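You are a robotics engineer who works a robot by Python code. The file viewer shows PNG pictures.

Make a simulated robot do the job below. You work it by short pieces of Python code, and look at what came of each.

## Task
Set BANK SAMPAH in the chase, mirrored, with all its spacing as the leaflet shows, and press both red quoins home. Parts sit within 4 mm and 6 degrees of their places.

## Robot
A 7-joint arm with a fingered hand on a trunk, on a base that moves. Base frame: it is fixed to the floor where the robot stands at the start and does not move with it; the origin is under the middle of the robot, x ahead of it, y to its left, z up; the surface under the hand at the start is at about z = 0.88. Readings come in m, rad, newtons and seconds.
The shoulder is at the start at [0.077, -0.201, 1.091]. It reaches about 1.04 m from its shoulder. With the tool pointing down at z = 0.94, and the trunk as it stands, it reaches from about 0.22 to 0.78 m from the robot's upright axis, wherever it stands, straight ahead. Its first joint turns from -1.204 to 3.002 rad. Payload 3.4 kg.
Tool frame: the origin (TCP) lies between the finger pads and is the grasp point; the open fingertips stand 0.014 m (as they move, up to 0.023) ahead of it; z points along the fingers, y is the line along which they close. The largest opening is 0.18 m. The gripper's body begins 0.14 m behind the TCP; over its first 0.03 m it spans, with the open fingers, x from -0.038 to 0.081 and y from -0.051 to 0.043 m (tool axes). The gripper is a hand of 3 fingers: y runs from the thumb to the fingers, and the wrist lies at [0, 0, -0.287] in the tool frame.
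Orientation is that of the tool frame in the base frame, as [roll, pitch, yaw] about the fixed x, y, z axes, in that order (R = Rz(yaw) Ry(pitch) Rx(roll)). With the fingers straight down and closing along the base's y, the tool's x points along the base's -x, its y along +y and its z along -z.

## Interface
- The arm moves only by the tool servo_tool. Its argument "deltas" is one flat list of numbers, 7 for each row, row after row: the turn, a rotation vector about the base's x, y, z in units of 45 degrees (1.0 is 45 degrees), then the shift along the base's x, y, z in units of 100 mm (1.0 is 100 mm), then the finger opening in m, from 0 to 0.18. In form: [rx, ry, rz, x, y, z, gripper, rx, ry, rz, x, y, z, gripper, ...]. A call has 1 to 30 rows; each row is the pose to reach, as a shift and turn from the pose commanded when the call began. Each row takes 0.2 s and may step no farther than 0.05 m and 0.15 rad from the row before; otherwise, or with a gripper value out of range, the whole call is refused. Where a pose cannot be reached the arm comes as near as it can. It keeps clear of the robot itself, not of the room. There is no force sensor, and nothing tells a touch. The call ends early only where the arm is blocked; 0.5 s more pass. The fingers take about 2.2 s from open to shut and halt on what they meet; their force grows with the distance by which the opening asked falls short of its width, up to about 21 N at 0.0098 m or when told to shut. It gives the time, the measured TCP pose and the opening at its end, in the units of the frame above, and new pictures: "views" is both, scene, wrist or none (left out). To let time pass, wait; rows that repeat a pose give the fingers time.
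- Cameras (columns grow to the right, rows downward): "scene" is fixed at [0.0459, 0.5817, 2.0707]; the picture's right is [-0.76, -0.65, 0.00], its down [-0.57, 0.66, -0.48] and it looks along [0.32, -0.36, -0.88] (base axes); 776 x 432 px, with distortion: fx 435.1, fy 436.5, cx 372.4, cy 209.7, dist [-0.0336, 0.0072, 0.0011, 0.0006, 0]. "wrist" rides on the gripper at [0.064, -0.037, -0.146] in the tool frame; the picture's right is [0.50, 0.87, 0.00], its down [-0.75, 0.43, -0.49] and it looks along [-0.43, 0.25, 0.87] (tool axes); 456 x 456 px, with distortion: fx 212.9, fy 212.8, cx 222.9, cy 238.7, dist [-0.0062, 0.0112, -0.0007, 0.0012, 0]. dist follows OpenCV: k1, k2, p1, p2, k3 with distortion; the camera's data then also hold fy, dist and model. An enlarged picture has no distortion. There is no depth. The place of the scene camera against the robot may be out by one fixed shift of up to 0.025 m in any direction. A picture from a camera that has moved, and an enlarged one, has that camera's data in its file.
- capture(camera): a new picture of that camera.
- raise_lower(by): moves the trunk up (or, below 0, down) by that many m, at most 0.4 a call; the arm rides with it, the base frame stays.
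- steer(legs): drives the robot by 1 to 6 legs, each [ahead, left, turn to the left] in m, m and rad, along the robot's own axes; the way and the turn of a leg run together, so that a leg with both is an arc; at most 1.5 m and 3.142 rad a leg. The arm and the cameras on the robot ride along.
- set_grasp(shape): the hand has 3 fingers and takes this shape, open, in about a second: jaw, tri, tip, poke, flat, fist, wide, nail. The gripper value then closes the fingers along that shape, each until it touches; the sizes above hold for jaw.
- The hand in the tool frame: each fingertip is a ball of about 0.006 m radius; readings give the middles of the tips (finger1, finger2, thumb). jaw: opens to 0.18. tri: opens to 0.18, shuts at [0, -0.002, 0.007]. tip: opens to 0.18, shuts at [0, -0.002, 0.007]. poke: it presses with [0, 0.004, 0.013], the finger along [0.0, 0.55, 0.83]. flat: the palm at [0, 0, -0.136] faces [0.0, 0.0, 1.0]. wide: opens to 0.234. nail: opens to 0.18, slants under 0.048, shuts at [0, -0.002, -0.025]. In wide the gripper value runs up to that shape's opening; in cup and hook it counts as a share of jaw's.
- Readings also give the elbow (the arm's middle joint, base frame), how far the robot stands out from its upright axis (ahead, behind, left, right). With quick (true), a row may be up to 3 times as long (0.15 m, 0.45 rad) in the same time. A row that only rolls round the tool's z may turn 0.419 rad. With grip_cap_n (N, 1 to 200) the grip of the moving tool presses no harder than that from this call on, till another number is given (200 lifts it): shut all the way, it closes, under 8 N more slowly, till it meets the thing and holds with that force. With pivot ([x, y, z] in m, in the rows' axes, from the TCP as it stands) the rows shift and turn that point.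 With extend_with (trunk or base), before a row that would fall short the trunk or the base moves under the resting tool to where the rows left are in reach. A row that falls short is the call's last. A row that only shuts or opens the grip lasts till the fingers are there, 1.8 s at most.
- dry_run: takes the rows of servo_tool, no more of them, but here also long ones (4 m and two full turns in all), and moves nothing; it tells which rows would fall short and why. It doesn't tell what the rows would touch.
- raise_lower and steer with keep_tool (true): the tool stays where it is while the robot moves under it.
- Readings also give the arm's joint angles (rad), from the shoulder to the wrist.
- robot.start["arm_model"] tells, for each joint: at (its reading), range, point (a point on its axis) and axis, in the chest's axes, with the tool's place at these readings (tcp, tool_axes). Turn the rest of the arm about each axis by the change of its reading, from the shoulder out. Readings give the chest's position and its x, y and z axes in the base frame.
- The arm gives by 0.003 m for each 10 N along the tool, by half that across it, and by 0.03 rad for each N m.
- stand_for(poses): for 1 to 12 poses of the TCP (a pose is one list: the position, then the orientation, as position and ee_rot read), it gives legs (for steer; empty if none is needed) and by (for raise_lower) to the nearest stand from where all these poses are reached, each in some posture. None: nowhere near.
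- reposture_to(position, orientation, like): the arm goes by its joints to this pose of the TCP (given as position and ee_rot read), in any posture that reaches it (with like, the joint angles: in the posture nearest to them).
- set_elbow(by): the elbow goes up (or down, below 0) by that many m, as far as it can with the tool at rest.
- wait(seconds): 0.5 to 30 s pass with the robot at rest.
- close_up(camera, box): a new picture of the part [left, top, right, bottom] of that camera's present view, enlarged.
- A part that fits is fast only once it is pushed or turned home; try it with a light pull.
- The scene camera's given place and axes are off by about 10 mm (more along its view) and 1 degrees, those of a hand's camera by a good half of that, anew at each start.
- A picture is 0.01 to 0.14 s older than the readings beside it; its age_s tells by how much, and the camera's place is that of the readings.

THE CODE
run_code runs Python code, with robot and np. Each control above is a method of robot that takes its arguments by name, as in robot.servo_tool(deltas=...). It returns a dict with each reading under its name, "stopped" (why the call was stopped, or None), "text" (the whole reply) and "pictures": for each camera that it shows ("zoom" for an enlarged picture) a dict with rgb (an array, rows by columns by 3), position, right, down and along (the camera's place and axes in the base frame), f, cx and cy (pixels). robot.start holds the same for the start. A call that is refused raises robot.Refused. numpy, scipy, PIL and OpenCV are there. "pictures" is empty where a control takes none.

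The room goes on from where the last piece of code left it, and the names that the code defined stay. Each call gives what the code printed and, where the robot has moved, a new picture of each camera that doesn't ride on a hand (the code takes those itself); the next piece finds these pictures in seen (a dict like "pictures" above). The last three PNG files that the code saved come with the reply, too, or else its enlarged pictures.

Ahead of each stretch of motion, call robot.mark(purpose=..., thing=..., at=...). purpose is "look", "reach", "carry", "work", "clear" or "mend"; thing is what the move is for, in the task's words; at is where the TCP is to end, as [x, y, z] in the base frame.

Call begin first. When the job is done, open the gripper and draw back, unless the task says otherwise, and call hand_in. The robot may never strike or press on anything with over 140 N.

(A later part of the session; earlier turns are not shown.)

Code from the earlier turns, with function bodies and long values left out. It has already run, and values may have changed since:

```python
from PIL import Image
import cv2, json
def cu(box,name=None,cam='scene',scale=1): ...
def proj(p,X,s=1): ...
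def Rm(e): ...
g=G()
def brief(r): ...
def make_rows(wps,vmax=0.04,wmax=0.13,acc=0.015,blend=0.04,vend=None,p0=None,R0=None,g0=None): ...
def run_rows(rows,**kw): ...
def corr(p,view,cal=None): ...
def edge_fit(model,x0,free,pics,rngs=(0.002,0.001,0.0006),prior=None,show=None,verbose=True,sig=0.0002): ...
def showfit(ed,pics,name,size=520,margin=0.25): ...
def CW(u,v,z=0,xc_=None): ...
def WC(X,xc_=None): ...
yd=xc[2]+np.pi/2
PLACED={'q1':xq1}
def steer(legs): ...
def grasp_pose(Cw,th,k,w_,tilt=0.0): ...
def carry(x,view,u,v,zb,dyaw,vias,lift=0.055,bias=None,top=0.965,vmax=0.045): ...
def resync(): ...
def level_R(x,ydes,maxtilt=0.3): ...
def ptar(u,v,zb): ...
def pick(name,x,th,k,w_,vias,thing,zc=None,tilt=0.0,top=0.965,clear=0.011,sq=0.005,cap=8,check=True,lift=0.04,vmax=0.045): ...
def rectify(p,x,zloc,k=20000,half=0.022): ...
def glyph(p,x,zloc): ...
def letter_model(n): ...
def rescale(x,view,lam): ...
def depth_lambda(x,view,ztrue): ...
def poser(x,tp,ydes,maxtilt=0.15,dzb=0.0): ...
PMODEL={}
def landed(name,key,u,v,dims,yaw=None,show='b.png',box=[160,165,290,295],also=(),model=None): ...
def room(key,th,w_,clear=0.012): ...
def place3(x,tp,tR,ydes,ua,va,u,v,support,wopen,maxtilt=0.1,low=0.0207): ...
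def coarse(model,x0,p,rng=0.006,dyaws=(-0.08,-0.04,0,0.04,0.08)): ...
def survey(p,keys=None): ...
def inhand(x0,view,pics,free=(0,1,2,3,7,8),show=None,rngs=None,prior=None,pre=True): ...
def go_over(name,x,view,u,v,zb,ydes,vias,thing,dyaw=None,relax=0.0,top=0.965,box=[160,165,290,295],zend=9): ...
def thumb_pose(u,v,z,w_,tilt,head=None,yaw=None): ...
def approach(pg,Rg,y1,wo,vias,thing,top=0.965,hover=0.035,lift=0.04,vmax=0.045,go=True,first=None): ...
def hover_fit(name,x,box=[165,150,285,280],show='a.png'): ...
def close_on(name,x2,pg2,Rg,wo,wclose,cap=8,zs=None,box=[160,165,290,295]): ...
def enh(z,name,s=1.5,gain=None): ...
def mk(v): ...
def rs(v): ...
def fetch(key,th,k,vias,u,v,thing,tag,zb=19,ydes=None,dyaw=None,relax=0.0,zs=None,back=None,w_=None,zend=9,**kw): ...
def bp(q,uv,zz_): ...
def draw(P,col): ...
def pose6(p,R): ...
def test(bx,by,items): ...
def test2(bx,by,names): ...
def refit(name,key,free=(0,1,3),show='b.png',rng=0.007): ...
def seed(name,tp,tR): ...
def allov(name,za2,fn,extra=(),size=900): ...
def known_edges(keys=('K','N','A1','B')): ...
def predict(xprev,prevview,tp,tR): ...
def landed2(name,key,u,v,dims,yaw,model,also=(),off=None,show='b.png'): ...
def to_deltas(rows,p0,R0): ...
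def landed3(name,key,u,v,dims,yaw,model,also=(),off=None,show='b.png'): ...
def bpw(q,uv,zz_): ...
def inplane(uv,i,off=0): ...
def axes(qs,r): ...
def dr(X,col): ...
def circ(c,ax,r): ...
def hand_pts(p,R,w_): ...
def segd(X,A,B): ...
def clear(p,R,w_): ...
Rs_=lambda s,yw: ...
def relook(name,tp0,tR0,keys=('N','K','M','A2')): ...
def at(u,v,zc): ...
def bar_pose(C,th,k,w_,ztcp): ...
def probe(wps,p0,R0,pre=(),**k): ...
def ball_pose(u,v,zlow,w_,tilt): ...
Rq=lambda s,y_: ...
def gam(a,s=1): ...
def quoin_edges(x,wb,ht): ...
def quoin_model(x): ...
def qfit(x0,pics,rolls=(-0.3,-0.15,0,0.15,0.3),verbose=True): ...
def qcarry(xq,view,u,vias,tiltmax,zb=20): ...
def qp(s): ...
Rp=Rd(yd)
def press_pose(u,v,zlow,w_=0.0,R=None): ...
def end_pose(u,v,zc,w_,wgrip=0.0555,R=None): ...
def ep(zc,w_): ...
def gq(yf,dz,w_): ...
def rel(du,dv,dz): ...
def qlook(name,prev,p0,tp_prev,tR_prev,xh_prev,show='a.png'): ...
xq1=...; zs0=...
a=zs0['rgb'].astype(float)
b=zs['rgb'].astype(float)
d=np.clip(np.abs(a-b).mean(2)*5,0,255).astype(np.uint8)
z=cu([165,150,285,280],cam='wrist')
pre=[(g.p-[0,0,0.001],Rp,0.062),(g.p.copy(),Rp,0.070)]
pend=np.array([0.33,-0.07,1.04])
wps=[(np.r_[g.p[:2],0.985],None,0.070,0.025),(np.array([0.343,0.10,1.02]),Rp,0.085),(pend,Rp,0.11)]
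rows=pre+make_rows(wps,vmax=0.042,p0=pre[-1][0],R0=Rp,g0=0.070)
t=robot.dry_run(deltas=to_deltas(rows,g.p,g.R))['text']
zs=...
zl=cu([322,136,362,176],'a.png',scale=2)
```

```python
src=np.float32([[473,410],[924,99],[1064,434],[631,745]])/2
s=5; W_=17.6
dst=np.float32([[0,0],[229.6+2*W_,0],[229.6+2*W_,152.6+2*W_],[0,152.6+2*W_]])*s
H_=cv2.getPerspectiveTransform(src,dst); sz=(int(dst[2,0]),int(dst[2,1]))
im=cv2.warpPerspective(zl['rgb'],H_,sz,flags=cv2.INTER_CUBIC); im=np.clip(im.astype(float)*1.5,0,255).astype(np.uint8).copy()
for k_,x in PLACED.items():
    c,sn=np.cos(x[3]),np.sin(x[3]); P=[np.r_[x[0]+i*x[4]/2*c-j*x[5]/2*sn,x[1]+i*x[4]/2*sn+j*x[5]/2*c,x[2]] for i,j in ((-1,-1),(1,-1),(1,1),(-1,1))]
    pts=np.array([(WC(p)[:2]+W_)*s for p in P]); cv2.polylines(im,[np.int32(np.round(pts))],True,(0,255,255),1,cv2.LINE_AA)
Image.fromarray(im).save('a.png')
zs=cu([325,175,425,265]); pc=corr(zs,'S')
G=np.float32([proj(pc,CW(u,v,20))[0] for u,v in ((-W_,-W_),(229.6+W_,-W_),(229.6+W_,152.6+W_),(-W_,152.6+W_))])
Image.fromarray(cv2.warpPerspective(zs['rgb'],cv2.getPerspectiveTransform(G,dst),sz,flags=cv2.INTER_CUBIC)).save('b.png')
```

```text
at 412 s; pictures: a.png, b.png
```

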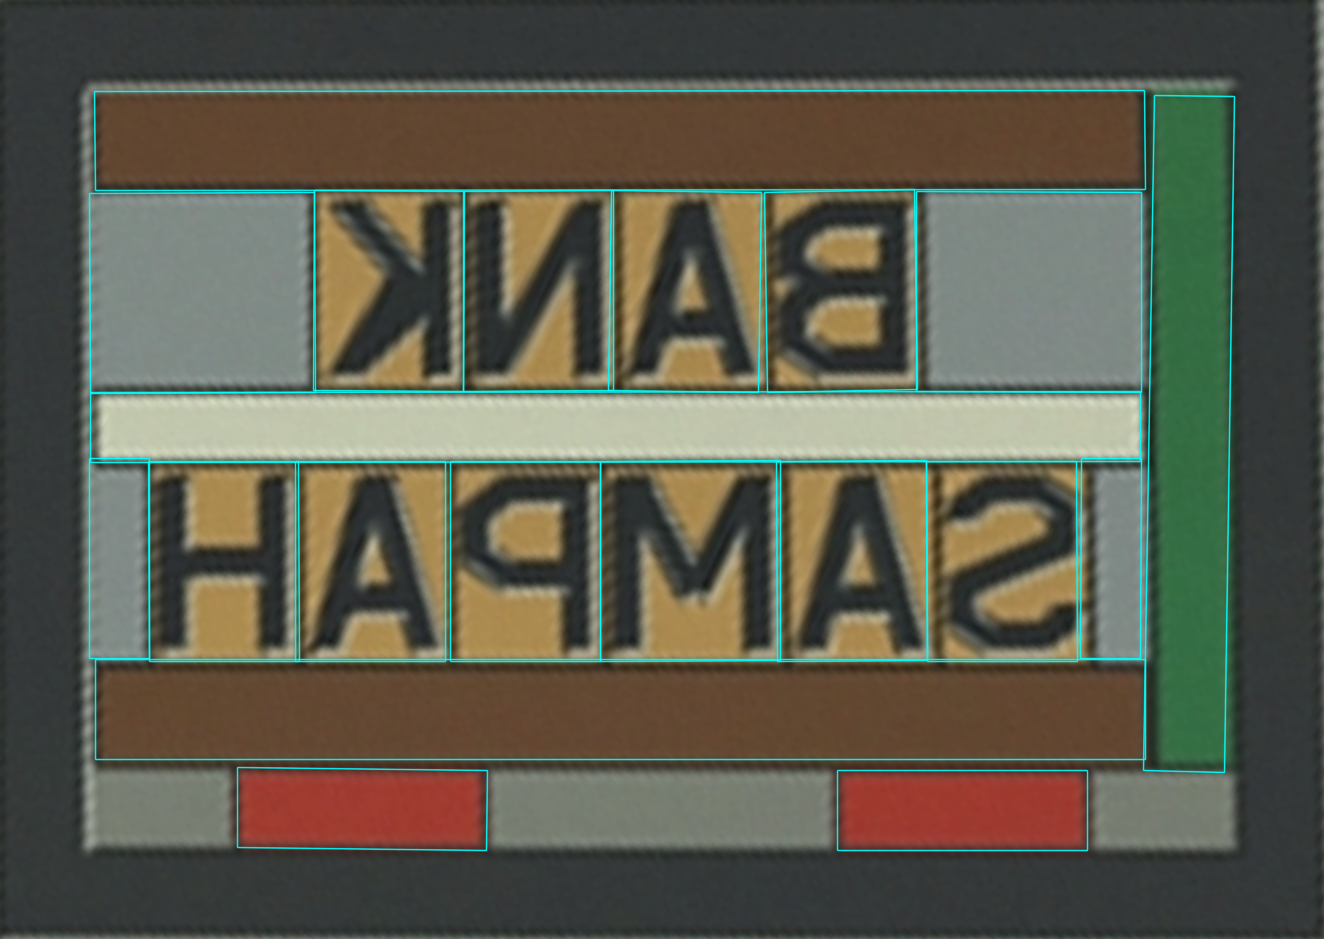

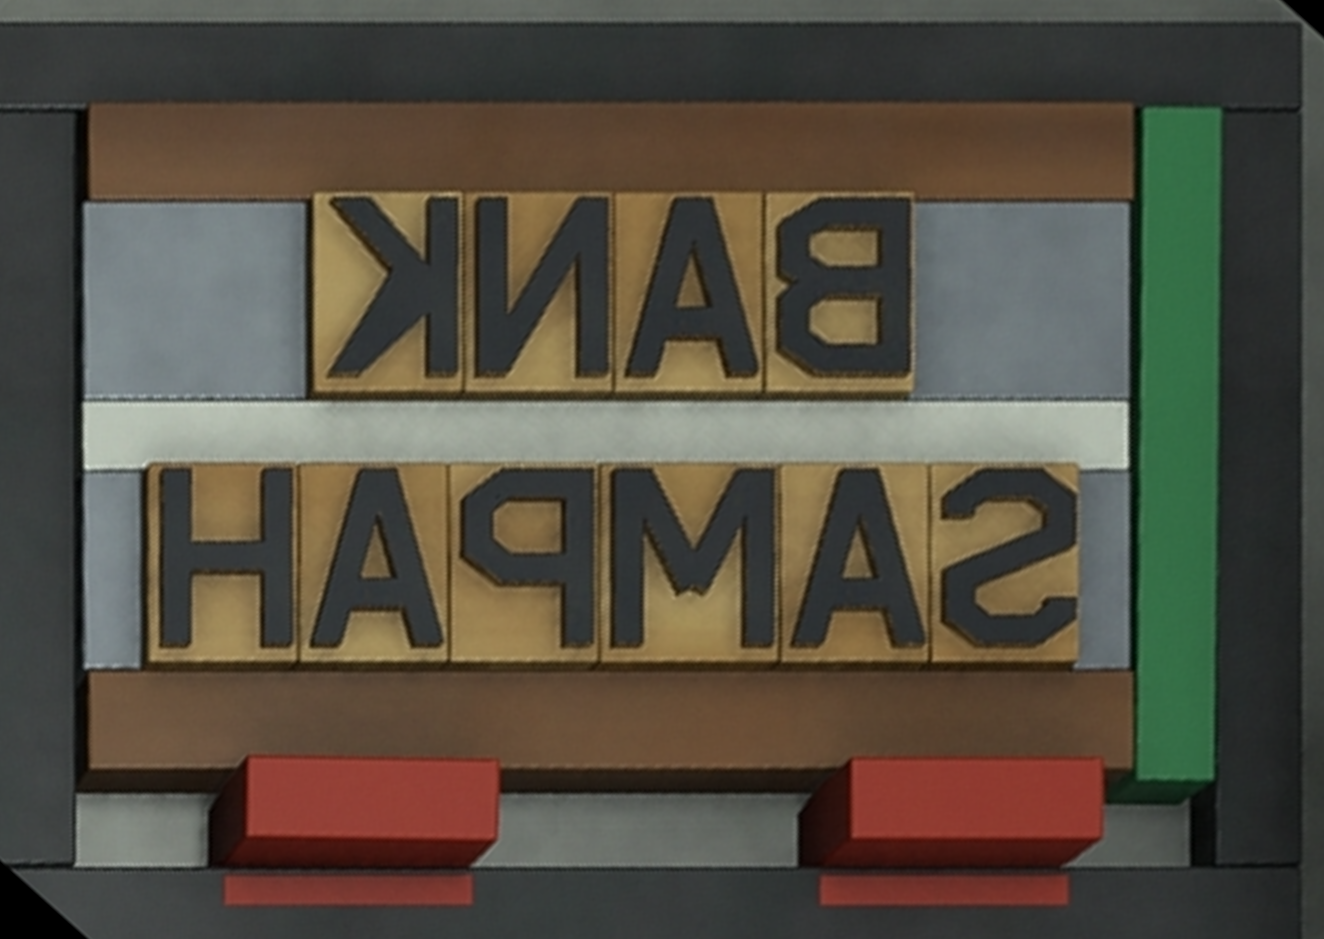

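Request:
hand_in()

```text
Handed in.
```

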